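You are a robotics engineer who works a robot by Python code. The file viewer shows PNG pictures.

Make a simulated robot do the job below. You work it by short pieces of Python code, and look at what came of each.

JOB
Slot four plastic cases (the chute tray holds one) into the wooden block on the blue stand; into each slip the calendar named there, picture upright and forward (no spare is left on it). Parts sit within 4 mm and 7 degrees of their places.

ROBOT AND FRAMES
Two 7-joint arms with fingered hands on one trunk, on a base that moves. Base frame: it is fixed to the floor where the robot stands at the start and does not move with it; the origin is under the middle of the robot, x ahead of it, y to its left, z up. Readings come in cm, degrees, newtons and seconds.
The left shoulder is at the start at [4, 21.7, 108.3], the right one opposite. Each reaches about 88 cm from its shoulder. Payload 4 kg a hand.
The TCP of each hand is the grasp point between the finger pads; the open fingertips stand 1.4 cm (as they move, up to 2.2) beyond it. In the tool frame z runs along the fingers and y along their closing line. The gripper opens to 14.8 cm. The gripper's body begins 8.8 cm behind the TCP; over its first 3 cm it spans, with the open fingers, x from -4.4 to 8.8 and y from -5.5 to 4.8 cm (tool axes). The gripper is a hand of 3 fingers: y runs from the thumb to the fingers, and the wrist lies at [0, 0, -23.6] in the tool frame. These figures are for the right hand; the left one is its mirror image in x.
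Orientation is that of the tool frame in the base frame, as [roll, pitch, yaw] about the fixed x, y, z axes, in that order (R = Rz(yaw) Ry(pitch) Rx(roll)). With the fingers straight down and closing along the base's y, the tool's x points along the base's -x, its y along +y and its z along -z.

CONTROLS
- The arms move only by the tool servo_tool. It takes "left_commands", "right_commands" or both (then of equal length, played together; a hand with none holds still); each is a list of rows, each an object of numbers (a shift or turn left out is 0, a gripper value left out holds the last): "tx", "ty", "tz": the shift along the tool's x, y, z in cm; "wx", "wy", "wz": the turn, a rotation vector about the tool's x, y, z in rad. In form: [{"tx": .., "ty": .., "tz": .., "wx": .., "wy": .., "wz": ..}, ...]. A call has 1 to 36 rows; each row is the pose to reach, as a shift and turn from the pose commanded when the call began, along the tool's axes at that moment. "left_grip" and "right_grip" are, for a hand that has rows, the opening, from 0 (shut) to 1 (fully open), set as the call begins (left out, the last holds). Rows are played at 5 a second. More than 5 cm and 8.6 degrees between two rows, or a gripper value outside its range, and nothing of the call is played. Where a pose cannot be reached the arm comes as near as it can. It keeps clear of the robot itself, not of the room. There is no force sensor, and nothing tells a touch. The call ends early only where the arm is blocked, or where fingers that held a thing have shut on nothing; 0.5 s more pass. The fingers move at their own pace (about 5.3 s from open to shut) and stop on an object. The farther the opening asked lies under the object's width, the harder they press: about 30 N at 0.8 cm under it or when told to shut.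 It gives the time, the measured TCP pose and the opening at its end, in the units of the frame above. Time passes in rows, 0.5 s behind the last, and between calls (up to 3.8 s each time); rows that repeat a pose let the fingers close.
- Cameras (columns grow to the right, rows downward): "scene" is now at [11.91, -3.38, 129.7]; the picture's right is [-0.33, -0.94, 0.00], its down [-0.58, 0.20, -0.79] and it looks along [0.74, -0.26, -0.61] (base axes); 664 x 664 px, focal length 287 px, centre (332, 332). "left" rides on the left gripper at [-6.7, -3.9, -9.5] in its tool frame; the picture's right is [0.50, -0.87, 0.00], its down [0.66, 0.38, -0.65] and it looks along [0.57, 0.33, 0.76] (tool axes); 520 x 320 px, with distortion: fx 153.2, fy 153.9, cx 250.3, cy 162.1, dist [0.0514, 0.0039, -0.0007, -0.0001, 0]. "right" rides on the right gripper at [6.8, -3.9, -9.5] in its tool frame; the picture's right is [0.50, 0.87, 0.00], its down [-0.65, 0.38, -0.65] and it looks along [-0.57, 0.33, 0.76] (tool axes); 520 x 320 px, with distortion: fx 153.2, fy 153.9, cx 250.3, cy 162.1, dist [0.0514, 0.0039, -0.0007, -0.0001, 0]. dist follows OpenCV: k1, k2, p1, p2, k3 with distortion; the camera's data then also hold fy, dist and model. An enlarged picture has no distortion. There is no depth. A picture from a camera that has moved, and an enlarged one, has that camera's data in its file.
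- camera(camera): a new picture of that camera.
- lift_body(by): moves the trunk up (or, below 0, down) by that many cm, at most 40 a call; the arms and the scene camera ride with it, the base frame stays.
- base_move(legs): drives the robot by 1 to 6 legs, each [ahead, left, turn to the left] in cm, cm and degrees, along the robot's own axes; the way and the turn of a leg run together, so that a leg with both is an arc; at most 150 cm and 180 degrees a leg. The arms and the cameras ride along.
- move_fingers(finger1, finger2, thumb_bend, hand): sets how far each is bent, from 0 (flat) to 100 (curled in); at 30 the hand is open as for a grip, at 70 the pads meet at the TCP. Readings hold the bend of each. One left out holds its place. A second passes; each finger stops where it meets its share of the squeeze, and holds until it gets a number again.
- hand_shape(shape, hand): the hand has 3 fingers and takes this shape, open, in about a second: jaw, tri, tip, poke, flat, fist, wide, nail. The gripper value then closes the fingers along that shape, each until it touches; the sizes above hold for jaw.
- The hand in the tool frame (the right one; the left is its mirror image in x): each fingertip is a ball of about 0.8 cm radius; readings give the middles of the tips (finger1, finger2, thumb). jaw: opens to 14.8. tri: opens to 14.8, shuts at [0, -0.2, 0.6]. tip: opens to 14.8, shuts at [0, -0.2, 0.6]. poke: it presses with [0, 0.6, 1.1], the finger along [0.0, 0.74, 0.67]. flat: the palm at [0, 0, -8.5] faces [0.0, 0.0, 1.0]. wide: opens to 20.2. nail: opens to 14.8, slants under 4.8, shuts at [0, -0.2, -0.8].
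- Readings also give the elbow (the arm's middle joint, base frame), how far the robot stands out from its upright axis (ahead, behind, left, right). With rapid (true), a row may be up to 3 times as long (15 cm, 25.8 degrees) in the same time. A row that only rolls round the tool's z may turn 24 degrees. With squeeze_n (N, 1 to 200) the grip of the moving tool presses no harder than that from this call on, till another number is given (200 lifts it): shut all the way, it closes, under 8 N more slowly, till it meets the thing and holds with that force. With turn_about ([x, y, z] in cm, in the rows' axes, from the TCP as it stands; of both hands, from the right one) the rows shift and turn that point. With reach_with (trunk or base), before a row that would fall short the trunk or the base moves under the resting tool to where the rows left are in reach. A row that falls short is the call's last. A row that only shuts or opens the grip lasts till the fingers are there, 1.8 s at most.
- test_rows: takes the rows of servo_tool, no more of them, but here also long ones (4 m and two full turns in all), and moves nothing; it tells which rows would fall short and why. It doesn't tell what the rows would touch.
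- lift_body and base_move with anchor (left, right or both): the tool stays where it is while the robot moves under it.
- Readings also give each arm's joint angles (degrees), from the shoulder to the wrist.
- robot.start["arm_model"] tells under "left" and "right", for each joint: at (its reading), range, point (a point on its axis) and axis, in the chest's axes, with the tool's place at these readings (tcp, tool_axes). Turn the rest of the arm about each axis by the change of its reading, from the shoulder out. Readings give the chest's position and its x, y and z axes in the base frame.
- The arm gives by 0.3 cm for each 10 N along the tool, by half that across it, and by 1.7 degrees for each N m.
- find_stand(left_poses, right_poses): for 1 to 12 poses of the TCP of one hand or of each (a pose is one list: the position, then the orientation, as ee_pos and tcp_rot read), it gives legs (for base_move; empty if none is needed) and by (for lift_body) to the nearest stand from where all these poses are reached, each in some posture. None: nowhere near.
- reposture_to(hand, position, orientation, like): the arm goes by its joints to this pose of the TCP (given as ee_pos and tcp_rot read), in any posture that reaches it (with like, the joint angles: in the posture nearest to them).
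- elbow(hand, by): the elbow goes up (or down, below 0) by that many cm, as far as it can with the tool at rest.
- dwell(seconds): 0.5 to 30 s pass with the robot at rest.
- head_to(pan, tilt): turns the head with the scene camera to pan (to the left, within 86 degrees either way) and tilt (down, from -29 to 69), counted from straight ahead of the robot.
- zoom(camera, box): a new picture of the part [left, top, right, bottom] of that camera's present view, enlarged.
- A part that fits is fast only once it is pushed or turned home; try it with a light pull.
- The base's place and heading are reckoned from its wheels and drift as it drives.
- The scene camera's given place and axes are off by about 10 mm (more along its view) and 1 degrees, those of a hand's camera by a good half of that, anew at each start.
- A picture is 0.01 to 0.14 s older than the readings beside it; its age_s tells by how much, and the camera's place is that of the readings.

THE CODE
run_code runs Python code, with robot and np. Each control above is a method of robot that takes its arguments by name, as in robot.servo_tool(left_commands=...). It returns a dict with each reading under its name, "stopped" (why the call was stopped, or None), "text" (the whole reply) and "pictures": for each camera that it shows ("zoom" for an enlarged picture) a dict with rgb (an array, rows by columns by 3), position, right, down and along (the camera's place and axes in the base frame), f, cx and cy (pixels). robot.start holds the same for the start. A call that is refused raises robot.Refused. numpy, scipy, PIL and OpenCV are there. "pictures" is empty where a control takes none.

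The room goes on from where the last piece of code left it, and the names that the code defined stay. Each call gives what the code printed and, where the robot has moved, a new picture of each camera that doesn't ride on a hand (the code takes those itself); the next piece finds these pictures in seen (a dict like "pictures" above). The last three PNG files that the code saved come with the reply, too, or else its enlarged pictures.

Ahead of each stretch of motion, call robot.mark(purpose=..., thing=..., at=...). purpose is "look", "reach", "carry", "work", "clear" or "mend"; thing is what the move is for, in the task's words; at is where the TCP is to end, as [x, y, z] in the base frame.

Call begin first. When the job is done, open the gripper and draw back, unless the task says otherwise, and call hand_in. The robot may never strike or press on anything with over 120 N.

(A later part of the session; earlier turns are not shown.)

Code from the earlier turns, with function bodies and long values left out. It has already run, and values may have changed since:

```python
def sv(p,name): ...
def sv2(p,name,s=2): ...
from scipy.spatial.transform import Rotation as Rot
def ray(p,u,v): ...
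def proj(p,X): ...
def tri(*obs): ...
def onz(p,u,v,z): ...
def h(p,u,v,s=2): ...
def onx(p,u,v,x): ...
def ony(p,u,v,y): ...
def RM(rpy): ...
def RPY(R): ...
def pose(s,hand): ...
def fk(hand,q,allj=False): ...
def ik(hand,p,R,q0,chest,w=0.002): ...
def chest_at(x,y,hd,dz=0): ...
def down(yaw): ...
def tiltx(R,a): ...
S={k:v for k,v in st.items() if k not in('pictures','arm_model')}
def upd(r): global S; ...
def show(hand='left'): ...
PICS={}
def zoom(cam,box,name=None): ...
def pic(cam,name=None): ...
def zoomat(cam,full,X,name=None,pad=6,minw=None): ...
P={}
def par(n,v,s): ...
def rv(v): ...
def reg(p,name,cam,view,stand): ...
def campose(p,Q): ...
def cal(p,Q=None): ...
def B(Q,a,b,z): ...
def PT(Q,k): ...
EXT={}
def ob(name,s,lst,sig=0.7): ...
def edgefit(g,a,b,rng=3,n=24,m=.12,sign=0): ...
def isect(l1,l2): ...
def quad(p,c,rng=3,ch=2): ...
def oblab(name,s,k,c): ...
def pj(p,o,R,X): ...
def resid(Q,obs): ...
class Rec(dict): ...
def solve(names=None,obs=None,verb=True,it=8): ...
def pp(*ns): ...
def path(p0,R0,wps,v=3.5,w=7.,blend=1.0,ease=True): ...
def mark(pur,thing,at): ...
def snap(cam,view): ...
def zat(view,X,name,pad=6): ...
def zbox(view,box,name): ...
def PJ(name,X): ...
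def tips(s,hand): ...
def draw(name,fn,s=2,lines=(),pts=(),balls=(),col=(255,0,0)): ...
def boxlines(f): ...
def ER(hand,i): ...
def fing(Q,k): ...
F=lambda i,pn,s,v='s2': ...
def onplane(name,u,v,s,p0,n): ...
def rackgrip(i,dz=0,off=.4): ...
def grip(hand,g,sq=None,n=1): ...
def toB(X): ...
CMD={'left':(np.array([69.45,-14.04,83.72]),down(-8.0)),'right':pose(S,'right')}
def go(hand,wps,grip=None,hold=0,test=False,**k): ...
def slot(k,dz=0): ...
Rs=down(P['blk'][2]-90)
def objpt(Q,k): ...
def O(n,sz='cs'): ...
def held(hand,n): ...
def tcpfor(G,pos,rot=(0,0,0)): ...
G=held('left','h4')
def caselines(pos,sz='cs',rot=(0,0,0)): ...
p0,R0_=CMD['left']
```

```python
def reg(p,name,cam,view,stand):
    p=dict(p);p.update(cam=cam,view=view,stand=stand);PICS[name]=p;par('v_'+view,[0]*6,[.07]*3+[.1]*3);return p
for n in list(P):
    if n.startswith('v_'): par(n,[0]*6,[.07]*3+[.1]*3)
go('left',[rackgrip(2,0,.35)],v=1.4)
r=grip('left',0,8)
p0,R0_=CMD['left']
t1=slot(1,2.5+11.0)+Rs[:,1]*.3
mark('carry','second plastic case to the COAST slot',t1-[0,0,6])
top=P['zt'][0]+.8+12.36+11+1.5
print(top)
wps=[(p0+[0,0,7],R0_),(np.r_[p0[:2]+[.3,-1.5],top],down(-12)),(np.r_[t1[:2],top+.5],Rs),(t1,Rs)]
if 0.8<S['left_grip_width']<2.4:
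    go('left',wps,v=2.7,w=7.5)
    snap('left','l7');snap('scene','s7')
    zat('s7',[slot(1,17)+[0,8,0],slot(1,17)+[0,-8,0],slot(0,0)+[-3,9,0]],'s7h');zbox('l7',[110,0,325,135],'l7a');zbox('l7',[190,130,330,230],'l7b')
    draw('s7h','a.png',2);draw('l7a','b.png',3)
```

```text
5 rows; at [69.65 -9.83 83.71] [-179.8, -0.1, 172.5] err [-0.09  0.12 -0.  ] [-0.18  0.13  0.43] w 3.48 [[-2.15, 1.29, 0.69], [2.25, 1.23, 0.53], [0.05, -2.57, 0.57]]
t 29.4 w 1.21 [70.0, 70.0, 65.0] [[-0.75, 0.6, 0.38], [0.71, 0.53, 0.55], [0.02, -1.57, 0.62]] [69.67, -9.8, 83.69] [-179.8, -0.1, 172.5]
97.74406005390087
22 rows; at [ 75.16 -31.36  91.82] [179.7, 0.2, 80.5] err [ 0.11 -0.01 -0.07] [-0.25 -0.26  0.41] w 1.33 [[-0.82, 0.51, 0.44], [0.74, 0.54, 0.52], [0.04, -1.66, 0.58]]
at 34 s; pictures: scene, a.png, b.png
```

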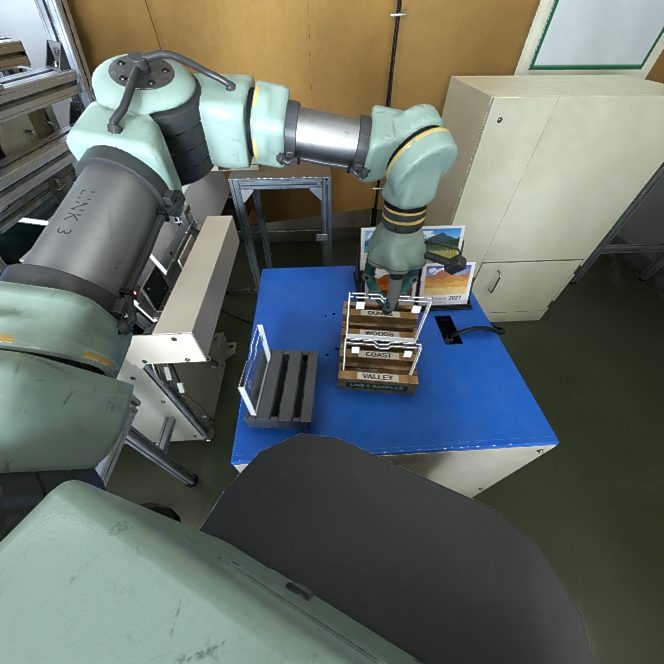

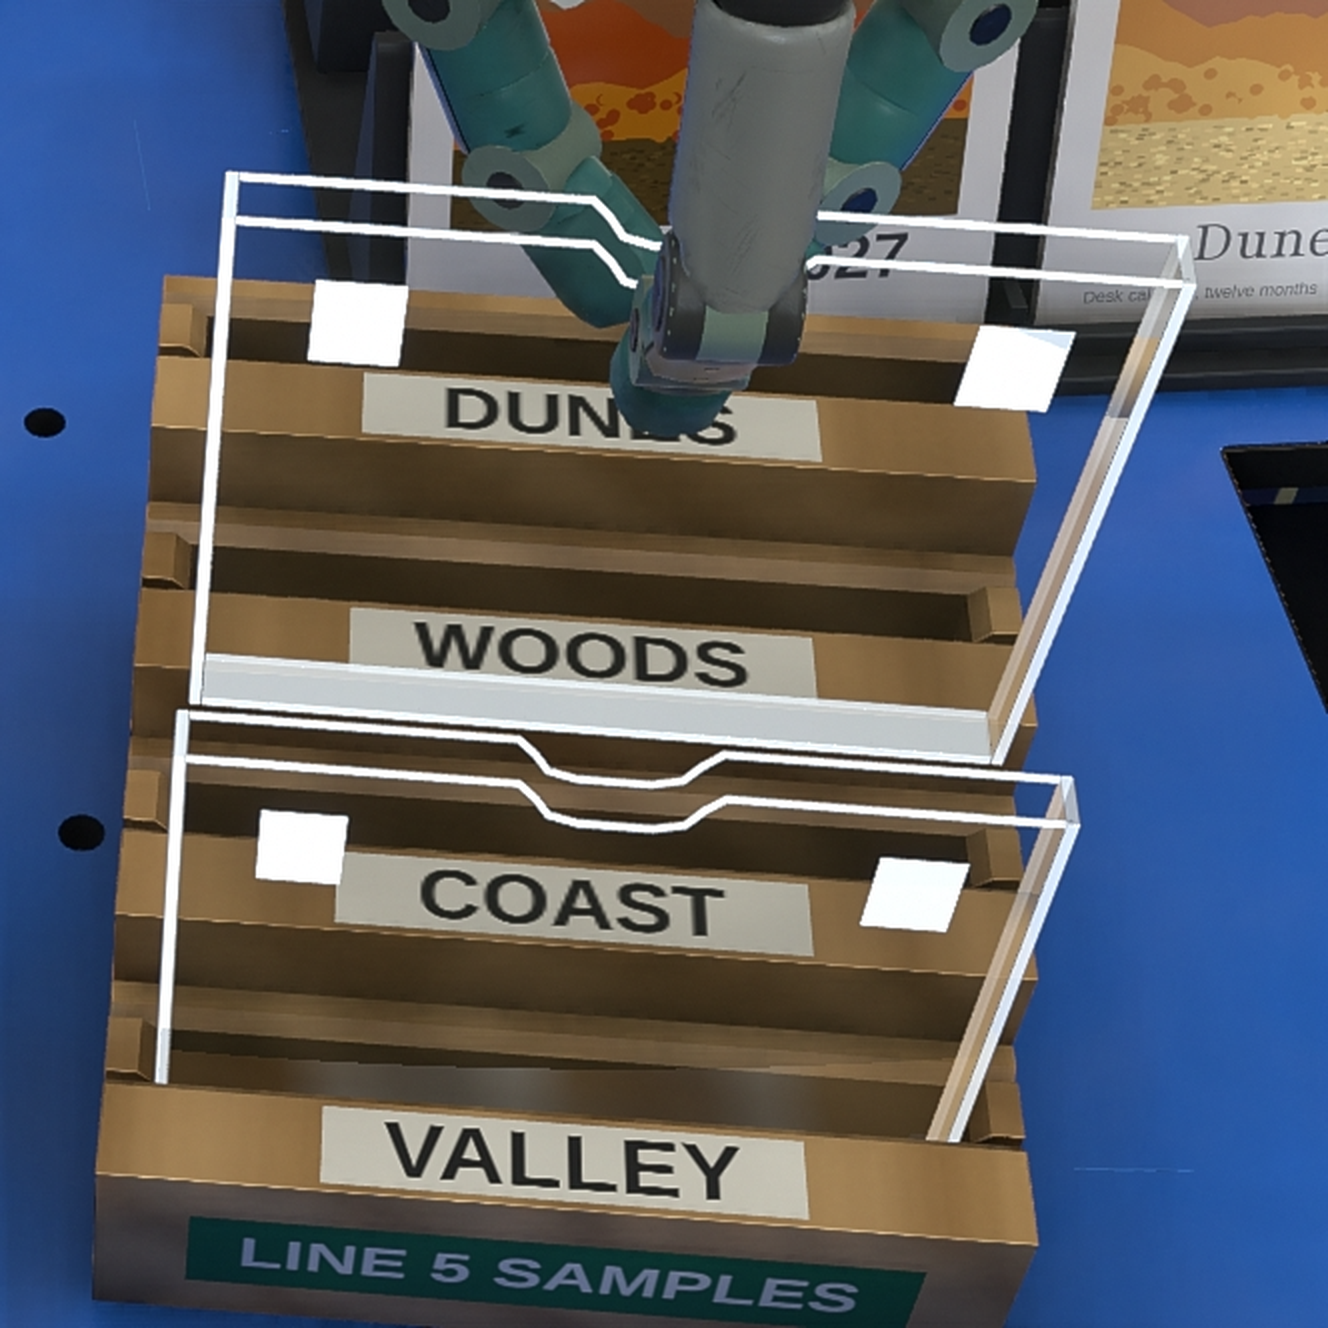

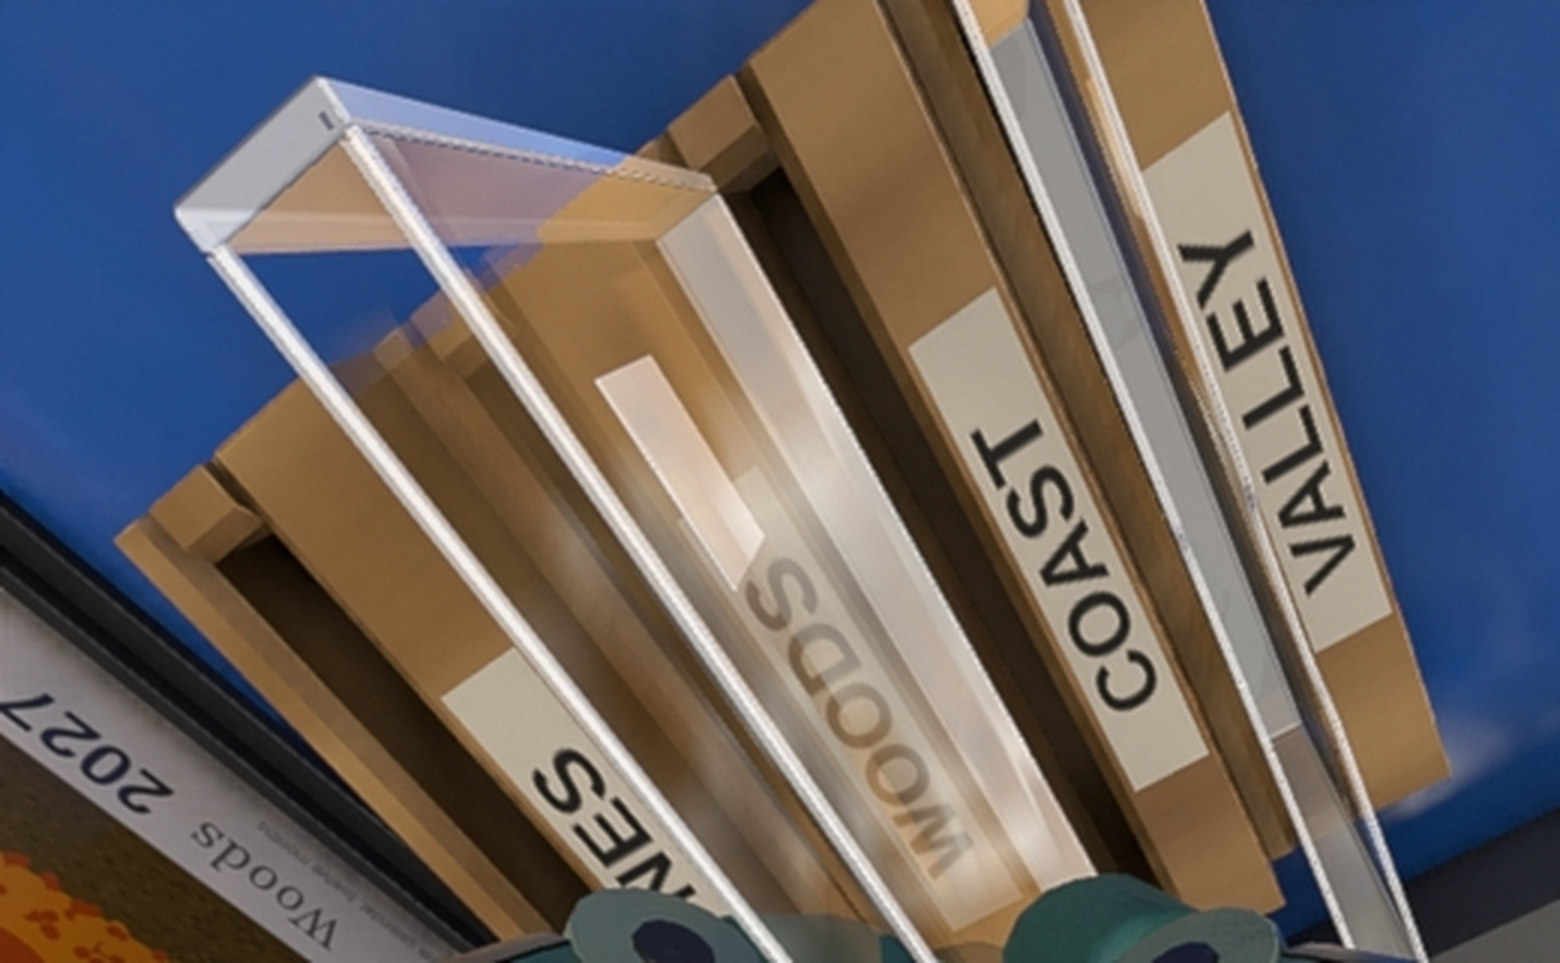

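```python
par('h7',[7,0,9,0,0,0],[2,2,2,8,8,8]);c=O('h7')
ob('s7h',2,[(c(1,1,1),226,171),(c(-1,1,0),189,703),(c(-1,-1,0),1003,766),(c(1,-1,1),1188,236),(c(-1,-1,1),1196,284),(('step',0,1),96,1172),(('step',0,-1),1038,1244),(('step',3,1),151,423),(('step',3,-1),1036,480),(('back',1),164,276),(('bot',0,1),93,1297)])
oblab('s7h',2,0,[323,1106,804,1142,809,1219,320,1182])
oblab('l7a',3,1,[1136,792,908,347,994,287,1208,755])
ob('l7a',3,[(c(1,-1,1),173,210),(c(-1,-1,1),317,74),(c(-1,-1,0),708,176),(('line',c(-1,-1,0),c(-1,1,0)),1095,872),(('line',c(1,-1,1),c(1,1,1)),762,961),(('back',-1),115,541),(('step',0,1),1450,773),(('step',1,1),1285,903),(('lab',3,'TR'),440,697),(('lab',0,'BR'),1227,112),(('lab',0,'BL'),1392,612)])
solve();pp('cam_scene','cam_left','zt','blk','bd','cs','h7','v_l7','v_s7','rc3','rz')
```

```text
rms 0.88 n 227
cam_scene [ 0.38  0.09  1.24 -0.31 -0.22 -0.53] +- [0.1  0.09 0.13 0.08 0.12 0.11]
cam_left [ 0.79  0.17  1.17 -0.22 -0.14 -0.11] +- [0.06 0.07 0.08 0.07 0.12 0.12]
zt [72.07] +- [0.1]
blk [ 67.91 -30.11 -10.02] +- [0.05 0.04 0.14]
bd [16.35  4.18  4.3   2.02  0.15  1.77  8.5 ] +- [0.04 0.01 0.02 0.01 0.01 0.01 0.02]
cs [14.34  1.03 12.35] +- [0.04 0.01 0.05]
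h7 [ 7.44 -0.09  8.98  0.38 -4.29 -0.38] +- [0.03 0.02 0.05 0.1  0.15 0.12]
v_l7 [ 0.05  0.04 -0.02 -0.   -0.01 -0.02] +- [0.05 0.05 0.04 0.08 0.08 0.07]
v_s7 [ 0.01 -0.02 -0.01 -0.01 -0.02  0.  ] +- [0.06 0.06 0.05 0.06 0.06 0.06]
rc3 [70.31 -6.14 -7.91  0.05] +- [0.06 0.06 0.15 0.29]
rz [85.16] +- [0.08]
at 34 s; pictures: none, as the robot has not moved
```

```python
G=held('left','h7')
mark('carry','second plastic case into the COAST slot',tcpfor(G,slot(1,-3.55))[0])
go('left',[tcpfor(G,slot(1,1.0)),tcpfor(G,slot(1,-3.55))],v=.8,w=2.5)
snap('left','l8');snap('scene','s8')
zat('s8',[slot(1,14)+[0,8,0],slot(1,14)+[0,-8,0],slot(0,0)+[-3,9,0]],'s8h');zbox('l8',[110,0,325,135],'l8a')
draw('s8h','a.png',2,lines=caselines(slot(1,-3.5)));draw('l8a','b.png',2,lines=caselines(slot(1,-3.5)))
```

```text
10 rows; at [ 75.5  -31.1   85.76] [-176.0, 0.3, 80.8] err [0.08 0.15 0.09] [ 0.01 -0.3   0.32] w 1.34 [[-0.82, 0.51, 0.44], [0.74, 0.54, 0.52], [0.04, -1.66, 0.58]]
at 37 s; pictures: scene, a.png, b.png
```

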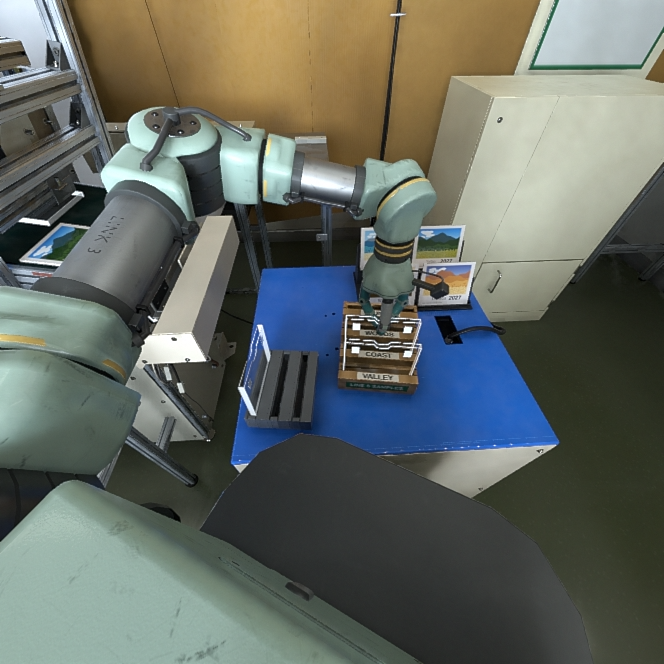

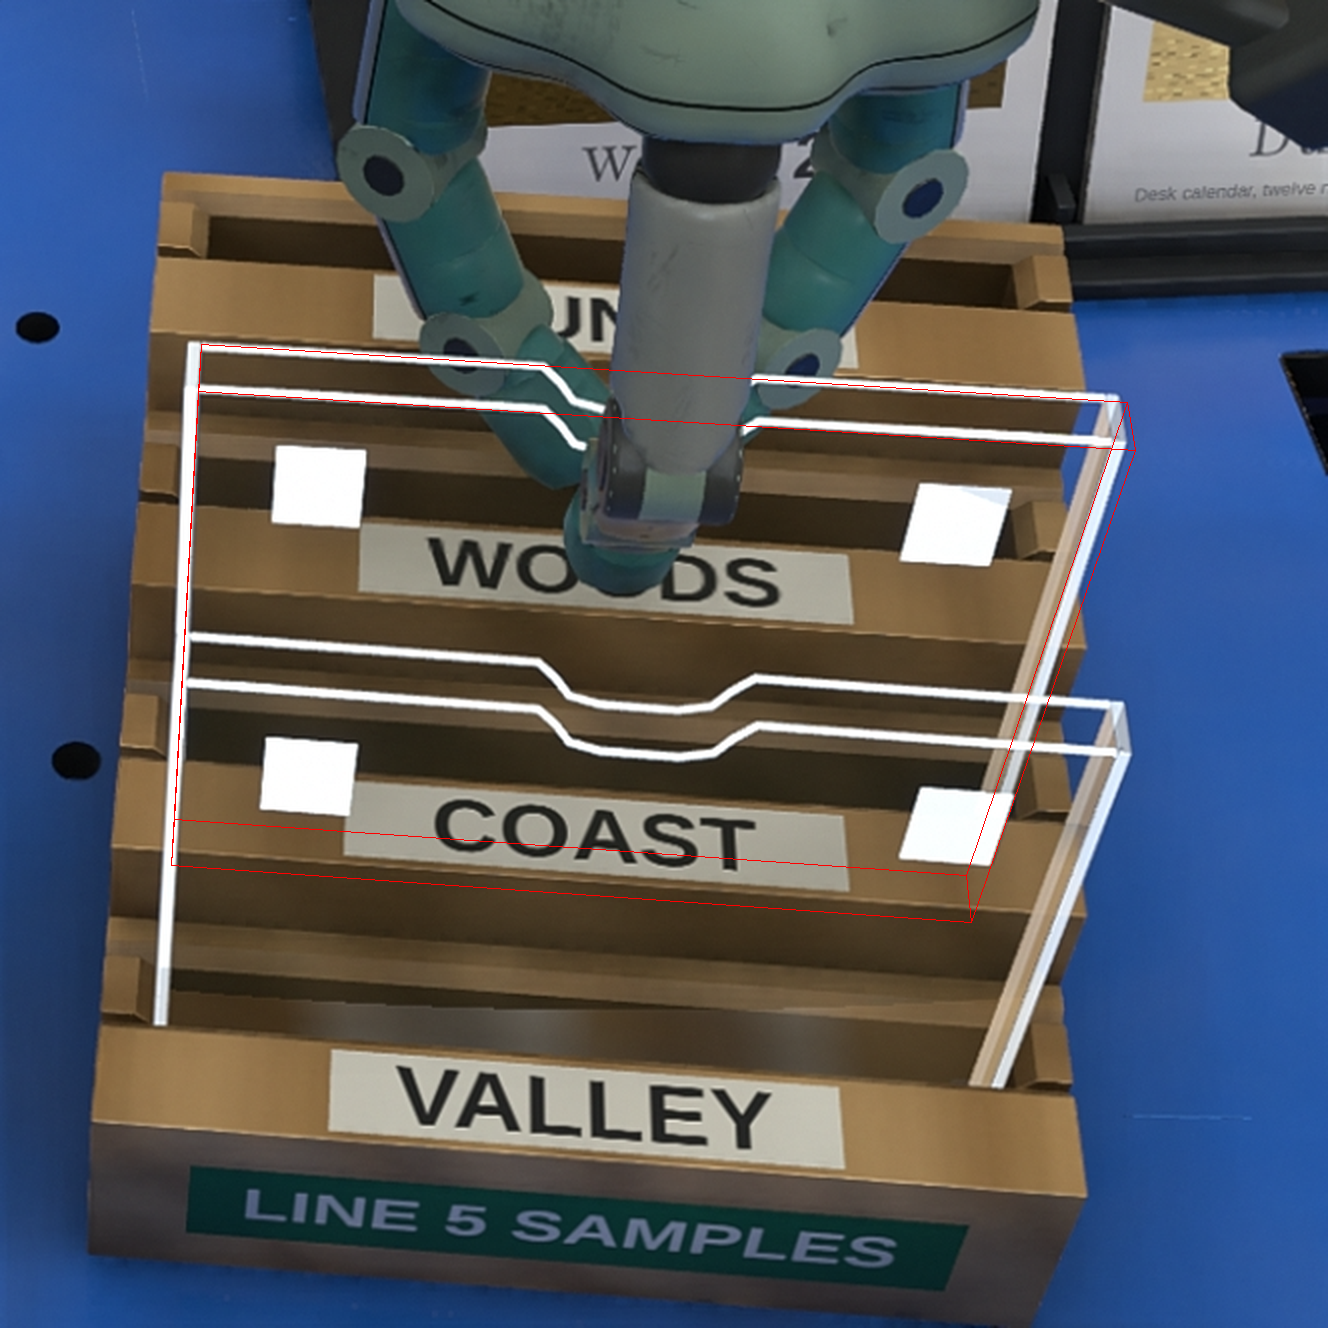

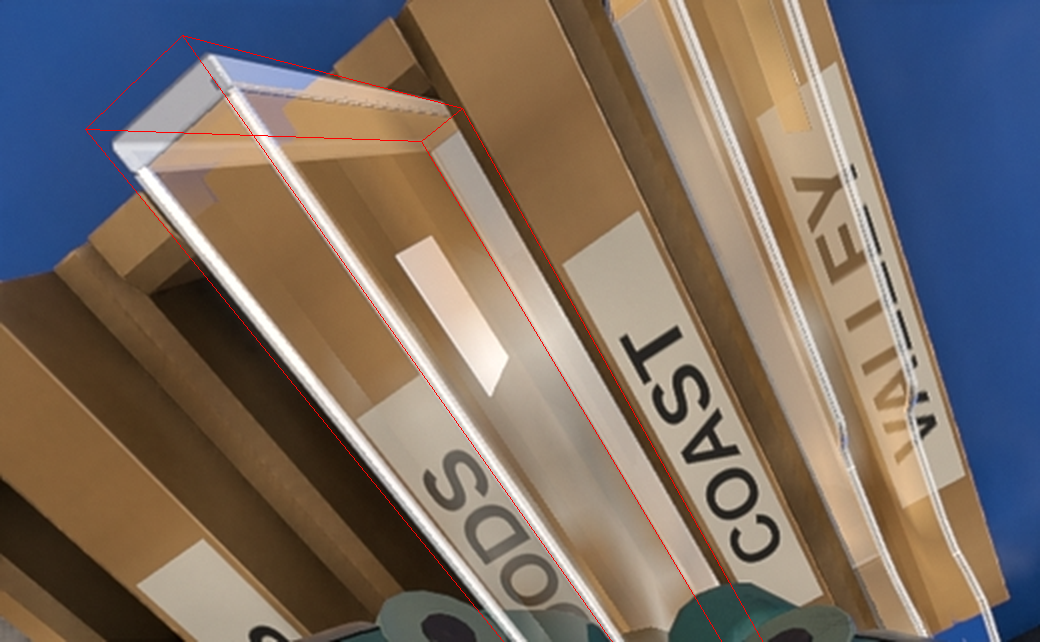

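```python
mark('clear','second plastic case',CMD['left'][0]+[0,0,4])
grip('left',0.23)
p0,R0_=CMD['left'];mark('reach','third plastic case in the rack',rackgrip(3)[0])
go('left',[(p0+[0,0,5],R0_),(p0+[0,2,6],down(-95)),(rackgrip(3,6.5)[0],down(-9)),rackgrip(3,3.4),rackgrip(3,0,.45)],v=2.2,w=7.5)
r=grip('left',0,8)
p0,R0_=CMD['left']
Rs3=Rs@rv([3.5,0,0]);print(RPY(Rs3))
t1=slot(2,2.3+10.9)+Rs[:,1]*.6
mark('carry','third plastic case to the WOODS slot',t1-[0,0,6])
top=99.8
wps=[(p0+[0,0,7],R0_),(np.r_[p0[:2]+[1.5,-5],top],down(-22)),(np.r_[t1[:2],top+.5],Rs3),(t1,Rs3)]
if 0.8<S['left_grip_width']<2.4:
    go('left',wps,v=2.7,w=7.5)
    snap('left','l9');snap('scene','s9')
    zat('s9',[slot(2,17)+[0,8,0],slot(2,17)+[0,-8,0],slot(1,0)+[-3,9,0]],'s9h');zbox('l9',[110,0,325,135],'l9a');zbox('l9',[190,130,330,230],'l9b')
    draw('s9h','a.png',2);draw('l9a','b.png',3)
```

```text
t 37.9 w 3.45 [61.0, 61.0, 60.0] [[-2.13, 1.2, 0.59], [2.07, 1.2, 0.62], [-0.02, -2.51, 0.66]] [75.48, -31.1, 85.79] [-176.0, 0.4, 80.6]
20 rows; at [70.31 -5.61 83.86] [-180.0, 0.1, 172.4] err [-0.06  0.08  0.15] [-0.01 -0.1   0.31] w 3.39 [[-2.17, 1.28, 0.61], [2.07, 1.2, 0.62], [-0.02, -2.51, 0.66]]
t 45.3 w 1.22 [70.0, 71.0, 65.0] [[-0.78, 0.46, 0.39], [0.56, 0.51, 0.56], [0.02, -1.68, 0.59]] [70.28, -5.53, 83.86] [-179.9, 0.1, 172.4]
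[-176.5     0.     80.09]
22 rows; at [ 79.52 -31.87  93.65] [-176.4, -0.1, 80.2] err [0.02 0.29 0.05] [0.12 0.08 0.11] w 1.14 [[-0.78, 0.46, 0.39], [0.56, 0.51, 0.56], [0.02, -1.68, 0.59]]
at 51 s; pictures: scene, a.png, b.png
```

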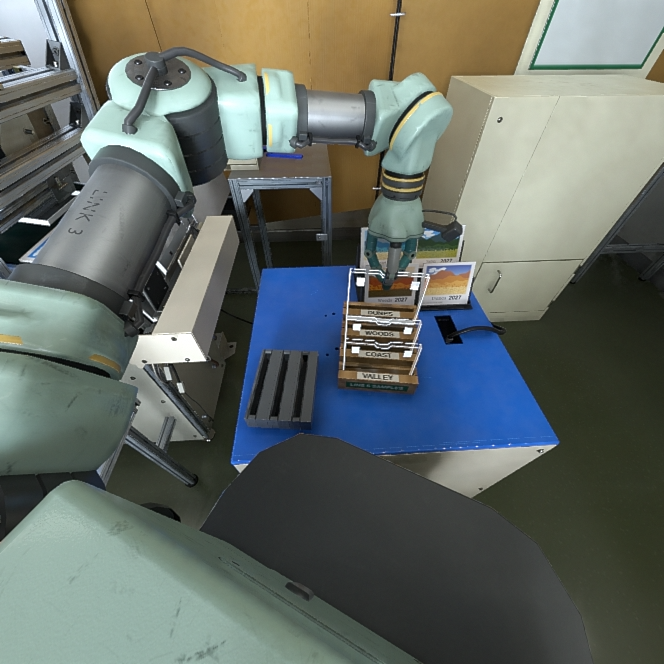

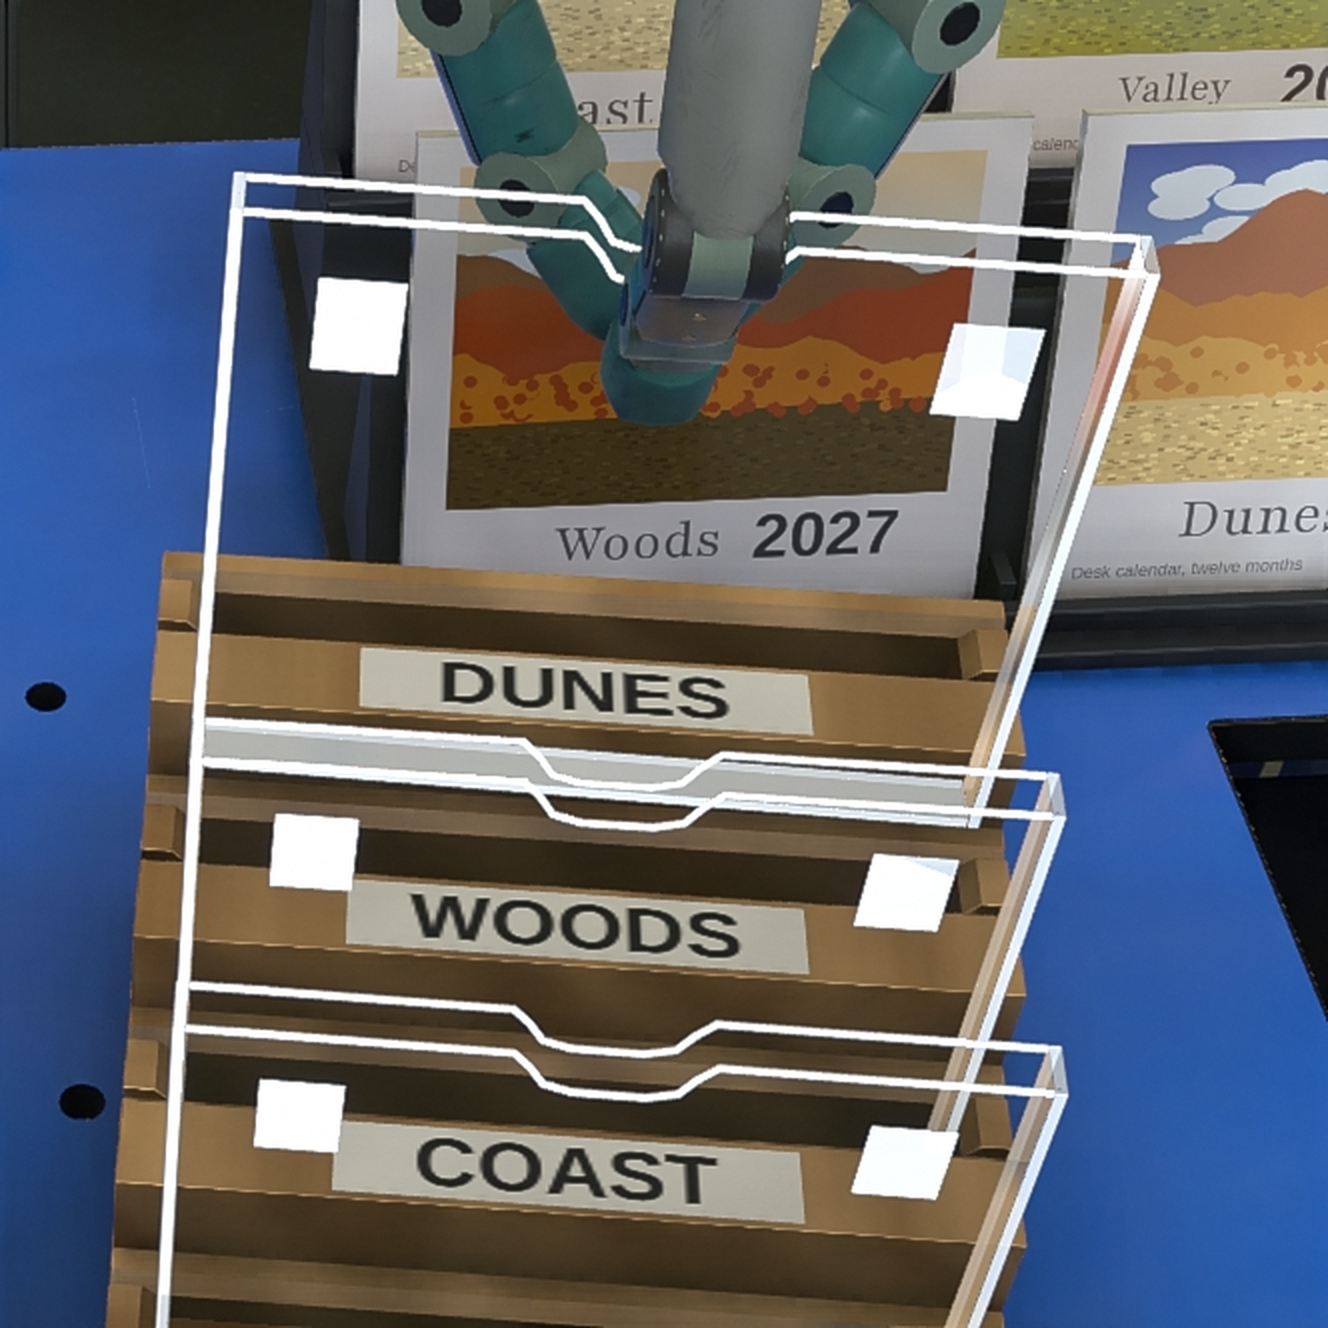

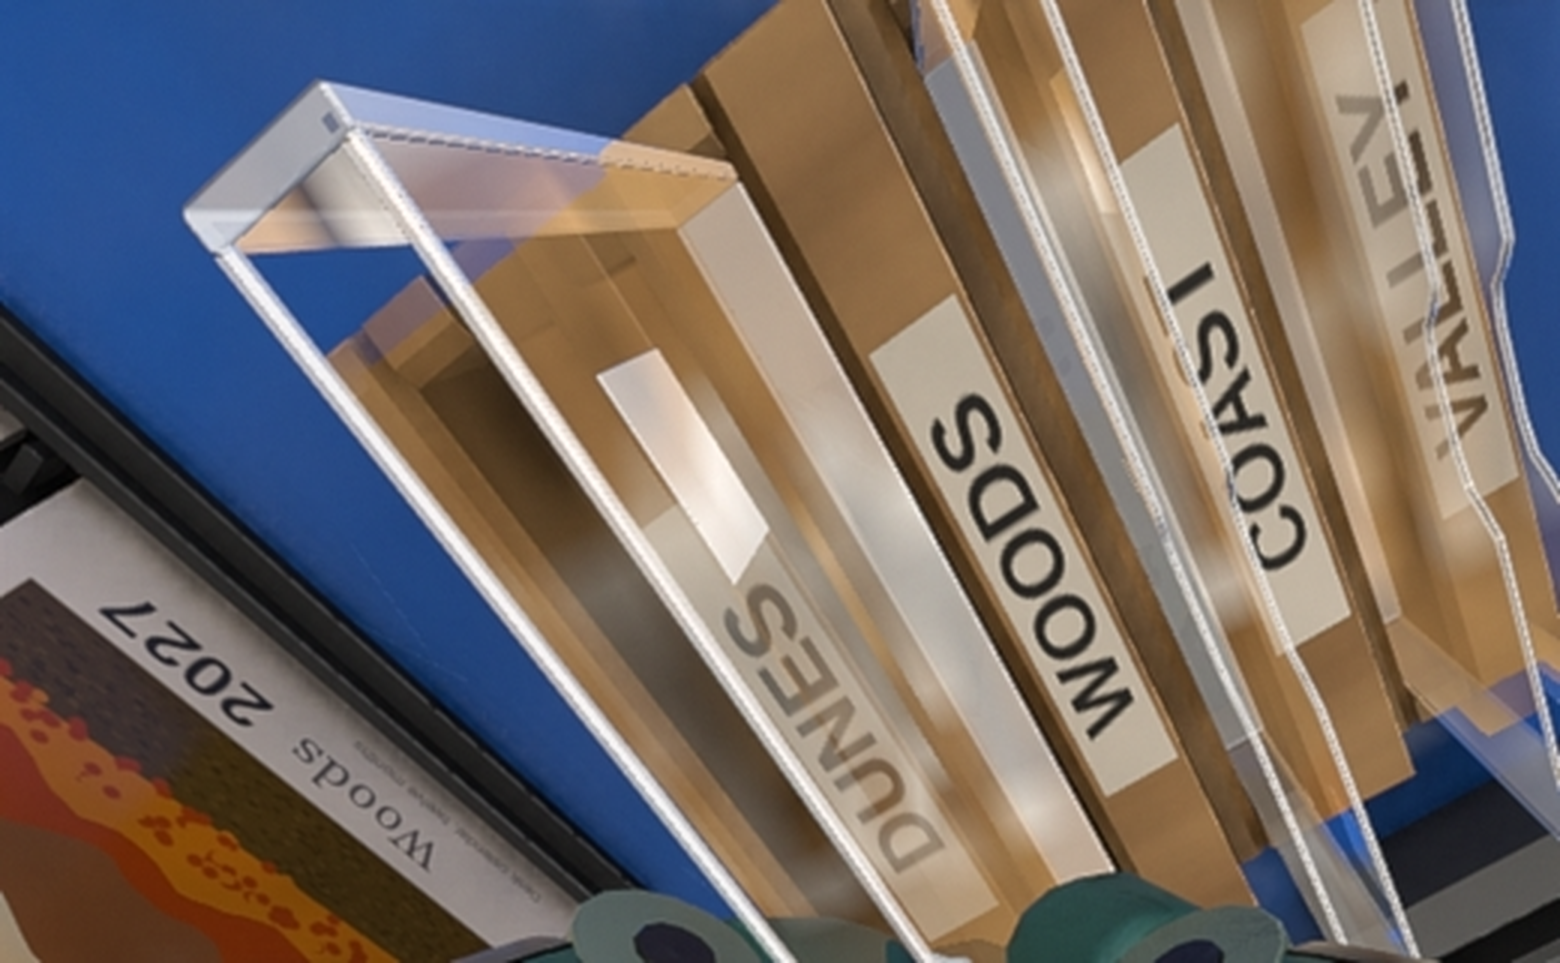

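```python
par('h9',[11,0,11,0,0,0],[2,2,2,8,8,8]);c=O('h9')
ob('s9h',2,[(c(1,1,1),234,172),(c(-1,-1,0),978,828),(c(1,-1,1),1152,236),(c(-1,-1,1),1160,274),(('step',1,1),118,1182),(('step',2,-1),1026,996),(('step',3,1),152,699),(('step',3,-1),1025,754),(('back',1),165,551),(('back',-1),1003,602)])
oblab('s9h',2,3,[361,648,808,675,812,735,359,705])
oblab('l9a',3,2,[1106,798,869,356,954,294,1178,760])
ob('l9a',3,[(c(1,-1,1),182,213),(c(-1,-1,1),320,79),(c(-1,-1,0),730,164),(('line',c(-1,-1,0),c(-1,1,0)),1114,870),(('line',c(1,-1,1),c(1,1,1)),776,961),(('step',1,1),1415,774),(('lab',1,'BR'),1177,123),(('lab',1,'BL'),1351,614),(('lab',3,'BL'),998,903)])
solve();pp('cam_left','blk','cs','h9','v_l9','v_s9')
G=held('left','h9')
if np.abs(P['h9'][:2]-[11.15,0]).max()<.8 and np.abs(P['h9'][3:]).max()<3:
    mark('carry','third plastic case into the WOODS slot',tcpfor(G,slot(2,-3.55))[0])
    go('left',[tcpfor(G,slot(2,1.0)),tcpfor(G,slot(2,-3.55))],v=.8,w=2.5)
    snap('left','l10');snap('scene','s10')
    zat('s10',[slot(2,14)+[0,8,0],slot(2,14)+[0,-8,0],slot(1,0)+[-3,9,0]],'s10h');zbox('l10',[110,0,325,135],'l10a')
    draw('s10h','a.png',2,lines=caselines(slot(2,-3.5)));draw('l10a','b.png',2,lines=caselines(slot(2,-3.5)))
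```

```text
rms 0.86 n 254
cam_left [ 0.8   0.18  1.17 -0.23 -0.17 -0.1 ] +- [0.05 0.06 0.08 0.07 0.11 0.11]
blk [ 67.9  -30.11 -10.04] +- [0.04 0.04 0.13]
cs [14.34  1.02 12.35] +- [0.03 0.01 0.04]
h9 [10.89  0.17 10.7   0.78  0.92 -0.34] +- [0.04 0.02 0.05 0.11 0.16 0.14]
v_l9 [-0.01  0.04  0.   -0.04 -0.04  0.  ] +- [0.05 0.05 0.04 0.07 0.08 0.08]
v_s9 [-0.02 -0.   -0.02  0.01  0.01  0.  ] +- [0.06 0.06 0.05 0.06 0.06 0.06]
10 rows; at [ 79.53 -31.98  87.84] [-177.4, 0.8, 80.9] err [-0.06  0.21  0.15] [-0.02  0.02  0.48] w 1.17 [[-0.78, 0.46, 0.39], [0.56, 0.51, 0.56], [0.02, -1.68, 0.59]]
at 53 s; pictures: scene, a.png, b.png
```

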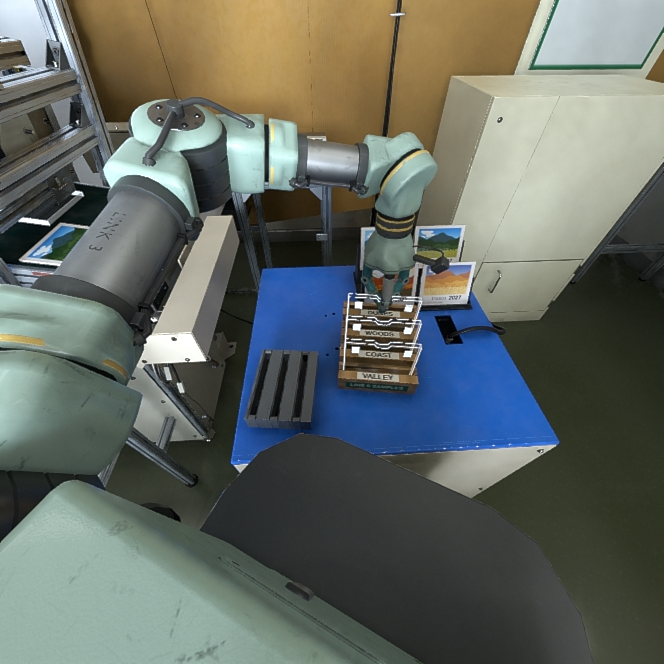

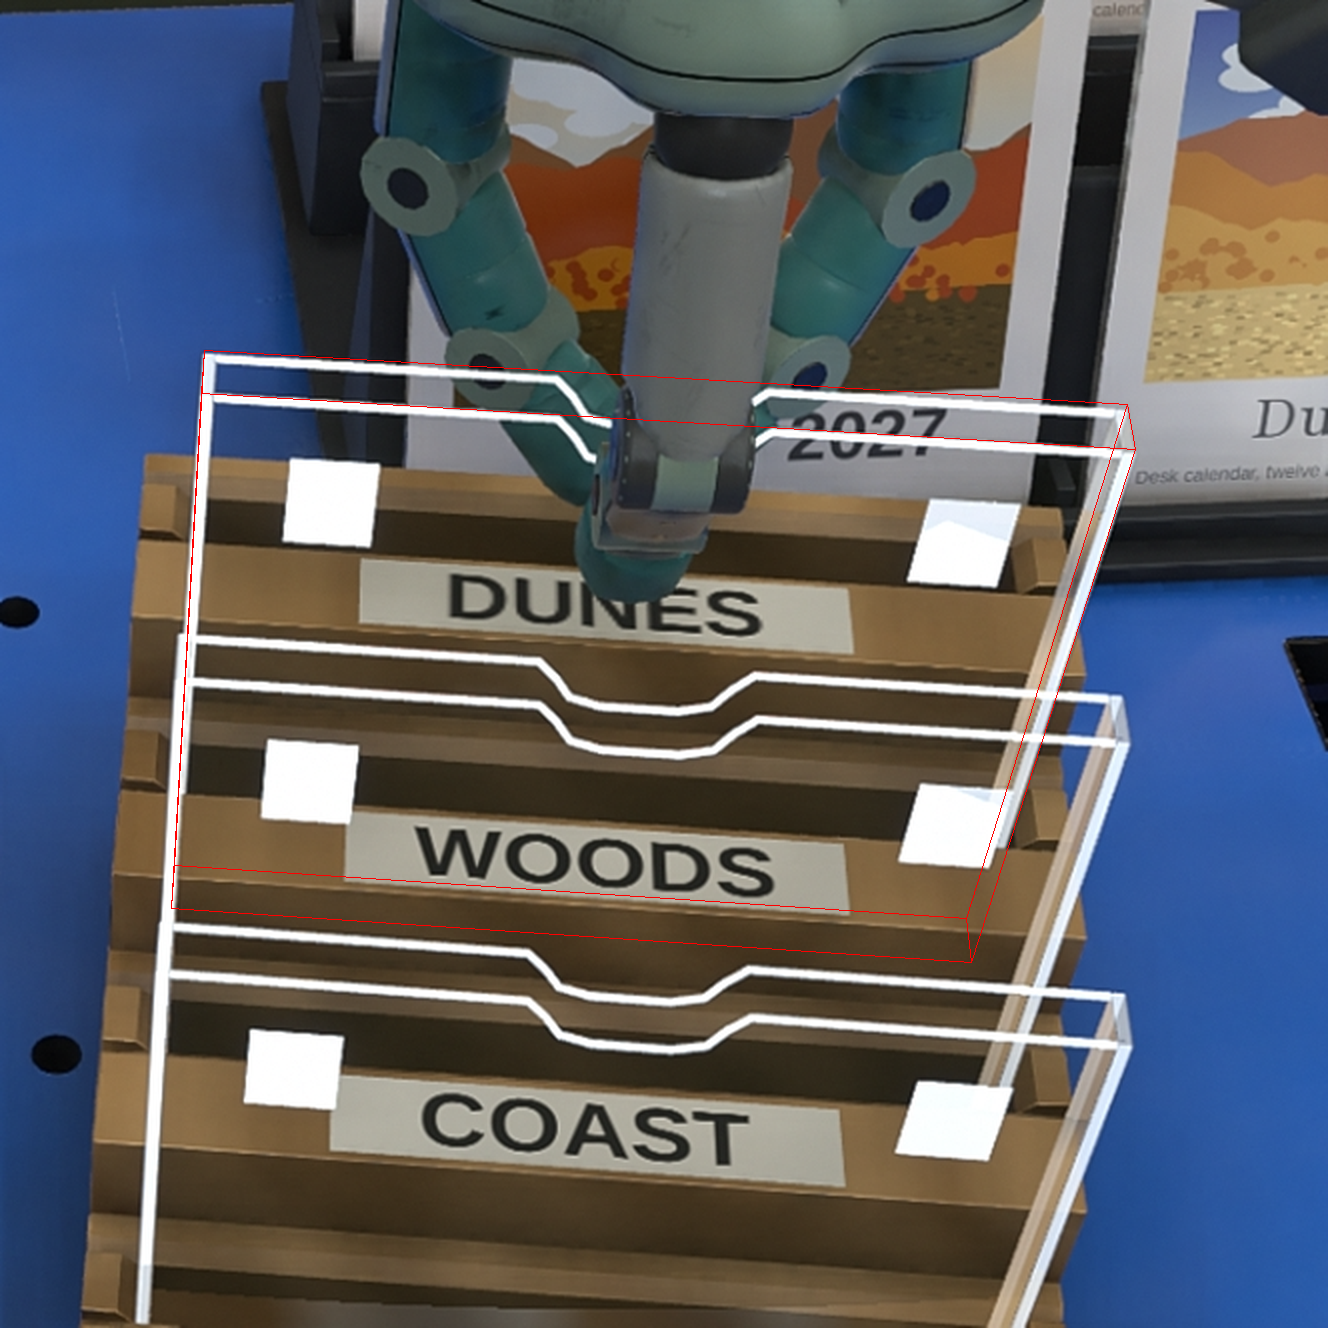

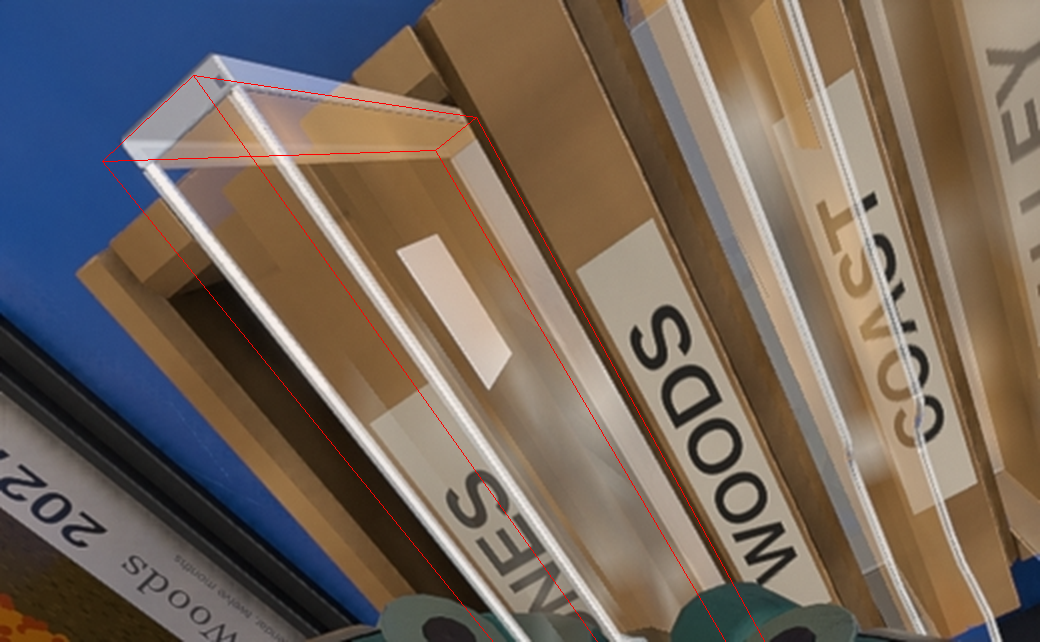

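```python
par('ch',[97,22.3,90.6,-20,0,-3],[4,4,4,15,3,6])
def CH(Q,x,y,z): q=Q['ch'];return q[:3]+RM(q[3:])@np.array([x,y,z])
EXT['ch']=lambda Q,k:CH(Q,k[1]*Q['cs'][0]/2,k[2]*Q['cs'][1]/2,-k[3]*Q['cs'][2])
c=lambda *a:('ch',)+a
def FR(n,g): par(n,g,10);return ('free',n)
g=[95,20,88]
ob('s2ch',2,[(c(1,1,0),570,301),(c(1,-1,0),612,286),(c(-1,1,0),262,733),(c(-1,-1,0),314,716),(c(-1,1,1),765,1184),(c(-1,-1,1),806,1172),(FR('led',g),555,860),(FR('scrA',g),804,644),(FR('scrB',g),712,811),(FR('vfar',g),409,178),(FR('vfarb',g),415,194),(FR('vnear',g),80,583),(FR('vnearb',g),90,601),(FR('bpn',g),619,816),(FR('lipn',g),587,998),(FR('lip2',g),919,601),(FR('plb',g),487,1119),(FR('tan',g),1032,500)])
ob('z5',2,[(c(1,1,0),477,192),(c(1,-1,0),537,165),(c(-1,1,0),286,629),(c(-1,-1,0),358,600),(c(-1,1,1),850,1233),(c(-1,-1,1),895,1213),(FR('led',g),573,823),(FR('scrA',g),861,551),(FR('scrB',g),814,719),(FR('vfar',g),285,41),(FR('vnear',g),68,447),(FR('vnearb',g),74,474),(FR('bpn',g),724,712),(FR('lipn',g),669,959),(FR('lip2',g),969,511),(FR('plb',g),557,1109),(FR('tan',g),1070,404)])
ob('l4ch',3,[(c(1,-1,0),611,770),(FR('scrA',g),778,436),(FR('scrB',g),1024,393),(FR('vfarb',g),698,925),(FR('vfar',g),701,953),(FR('bpn',g),1132,463),(FR('lip2',g),623,388),(FR('tan',g),428,390)])
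ob('rz4',2,[(c(1,-1,0),338,560),(FR('led',g),597,170),(FR('scrA',g),367,266),(FR('scrB',g),518,195),(FR('bpn',g),596,231),(FR('tan',g),117,282)])
solve();pp('ch','cs','cam_scene','cam_right','stand0')
def toC(X): q=P['ch'];return RM(q[3:]).T@(X-q[:3])
for n in ['led','scrA','scrB','vfar','vfarb','vnear','vnearb','bpn','lipn','lip2','plb','tan']: print(n,P[n],toC(P[n]))
Rc=RM(P['ch'][3:])
for yy in (.52,.8,1.1):
  print(yy,[toC(onplane(n,u,v,s,CH(P,0,yy,0),Rc[:,1])) for n,u,v,s in [('l4ch',400,777,3),('l4ch',930,712,3),('s2ch',690,145,2),('s2ch',232,788,2),('z5',520,85,2),('rz4',240,598,2)]])
snap('right','r10');zat('r10',[CH(P,-10,0,4),CH(P,12,0,4),CH(P,-10,0,-8),CH(P,12,0,-8)],'r10ch')
draw('r10ch','a.png',3,lines=boxlines(lambda a,b,z:PT(P,c(a,b,z))))
```

```text
rms 1.04 n 303
  out ('z5', ('ch', -1, 1, 1)) [-9.65  3.86]
ch [ 93.5   21.53  91.05 -15.94   0.12  -1.19] +- [0.14 0.12 0.09 0.11 0.09 0.15]
cs [14.34  1.03 12.36] +- [0.03 0.01 0.03]
cam_scene [ 0.34  0.11  1.25 -0.29 -0.18 -0.5 ] +- [0.1  0.08 0.13 0.07 0.11 0.1 ]
cam_right [ 0.28 -0.05 -0.9   0.4   0.5  -0.22] +- [0.15 0.14 0.16 0.1  0.13 0.13]
stand0 [ 0.21 -0.05  0.43] +- [0.11 0.14 0.1 ]
led [88.92 20.66 85.63] [-4.55  0.56 -5.48]
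scrA [93.41 16.56 87.19] [ 0.02 -3.73 -5.07]
scrB [88.21 16.71 87.18] [-5.18 -3.68 -5.09]
vfar [100.71  23.64  93.74] [7.16 1.42 3.22]
vfarb [100.81  23.77  93.32] [7.25 1.67 2.86]
vnear [87.14 24.   93.72] [-6.42  1.52  3.2 ]
vnearb [87.2  24.12 93.28] [-6.35  1.75  2.81]
bpn [86.76 17.41 88.32] [-6.64 -3.34 -3.81]
lipn [85.32 19.04 85.14] [-8.11 -0.93 -6.42]
lip2 [96.15 15.48 86.21] [ 2.78 -4.44 -6.29]
plb [83.13 20.56 84.23] [-10.33   0.74  -6.9 ]
tan [100.12  14.29  85.92] [ 6.78 -5.42 -6.86]
0.52 [array([13.16,  0.52, -0.09]), array([ 0.36,  0.52, -0.18]), array([13.86,  0.52, -0.15]), array([-8.58,  0.52, -0.1 ]), array([11.2 ,  0.52,  0.03]), array([11.86,  0.52, -0.07])]
0.8 [array([13.35,  0.8 , -0.05]), array([ 0.49,  0.8 , -0.14]), array([14.25,  0.8 , -0.28]), array([-8.32,  0.8 , -0.23]), array([11.88,  0.8 , -0.19]), array([12.12,  0.8 , -0.09])]
1.1 [array([13.55,  1.1 , -0.01]), array([ 0.62,  1.1 , -0.1 ]), array([14.67,  1.1 , -0.42]), array([-8.03,  1.1 , -0.38]), array([12.61,  1.1 , -0.41]), array([12.4 ,  1.1 , -0.11])]
at 53 s; pictures: a.png
```

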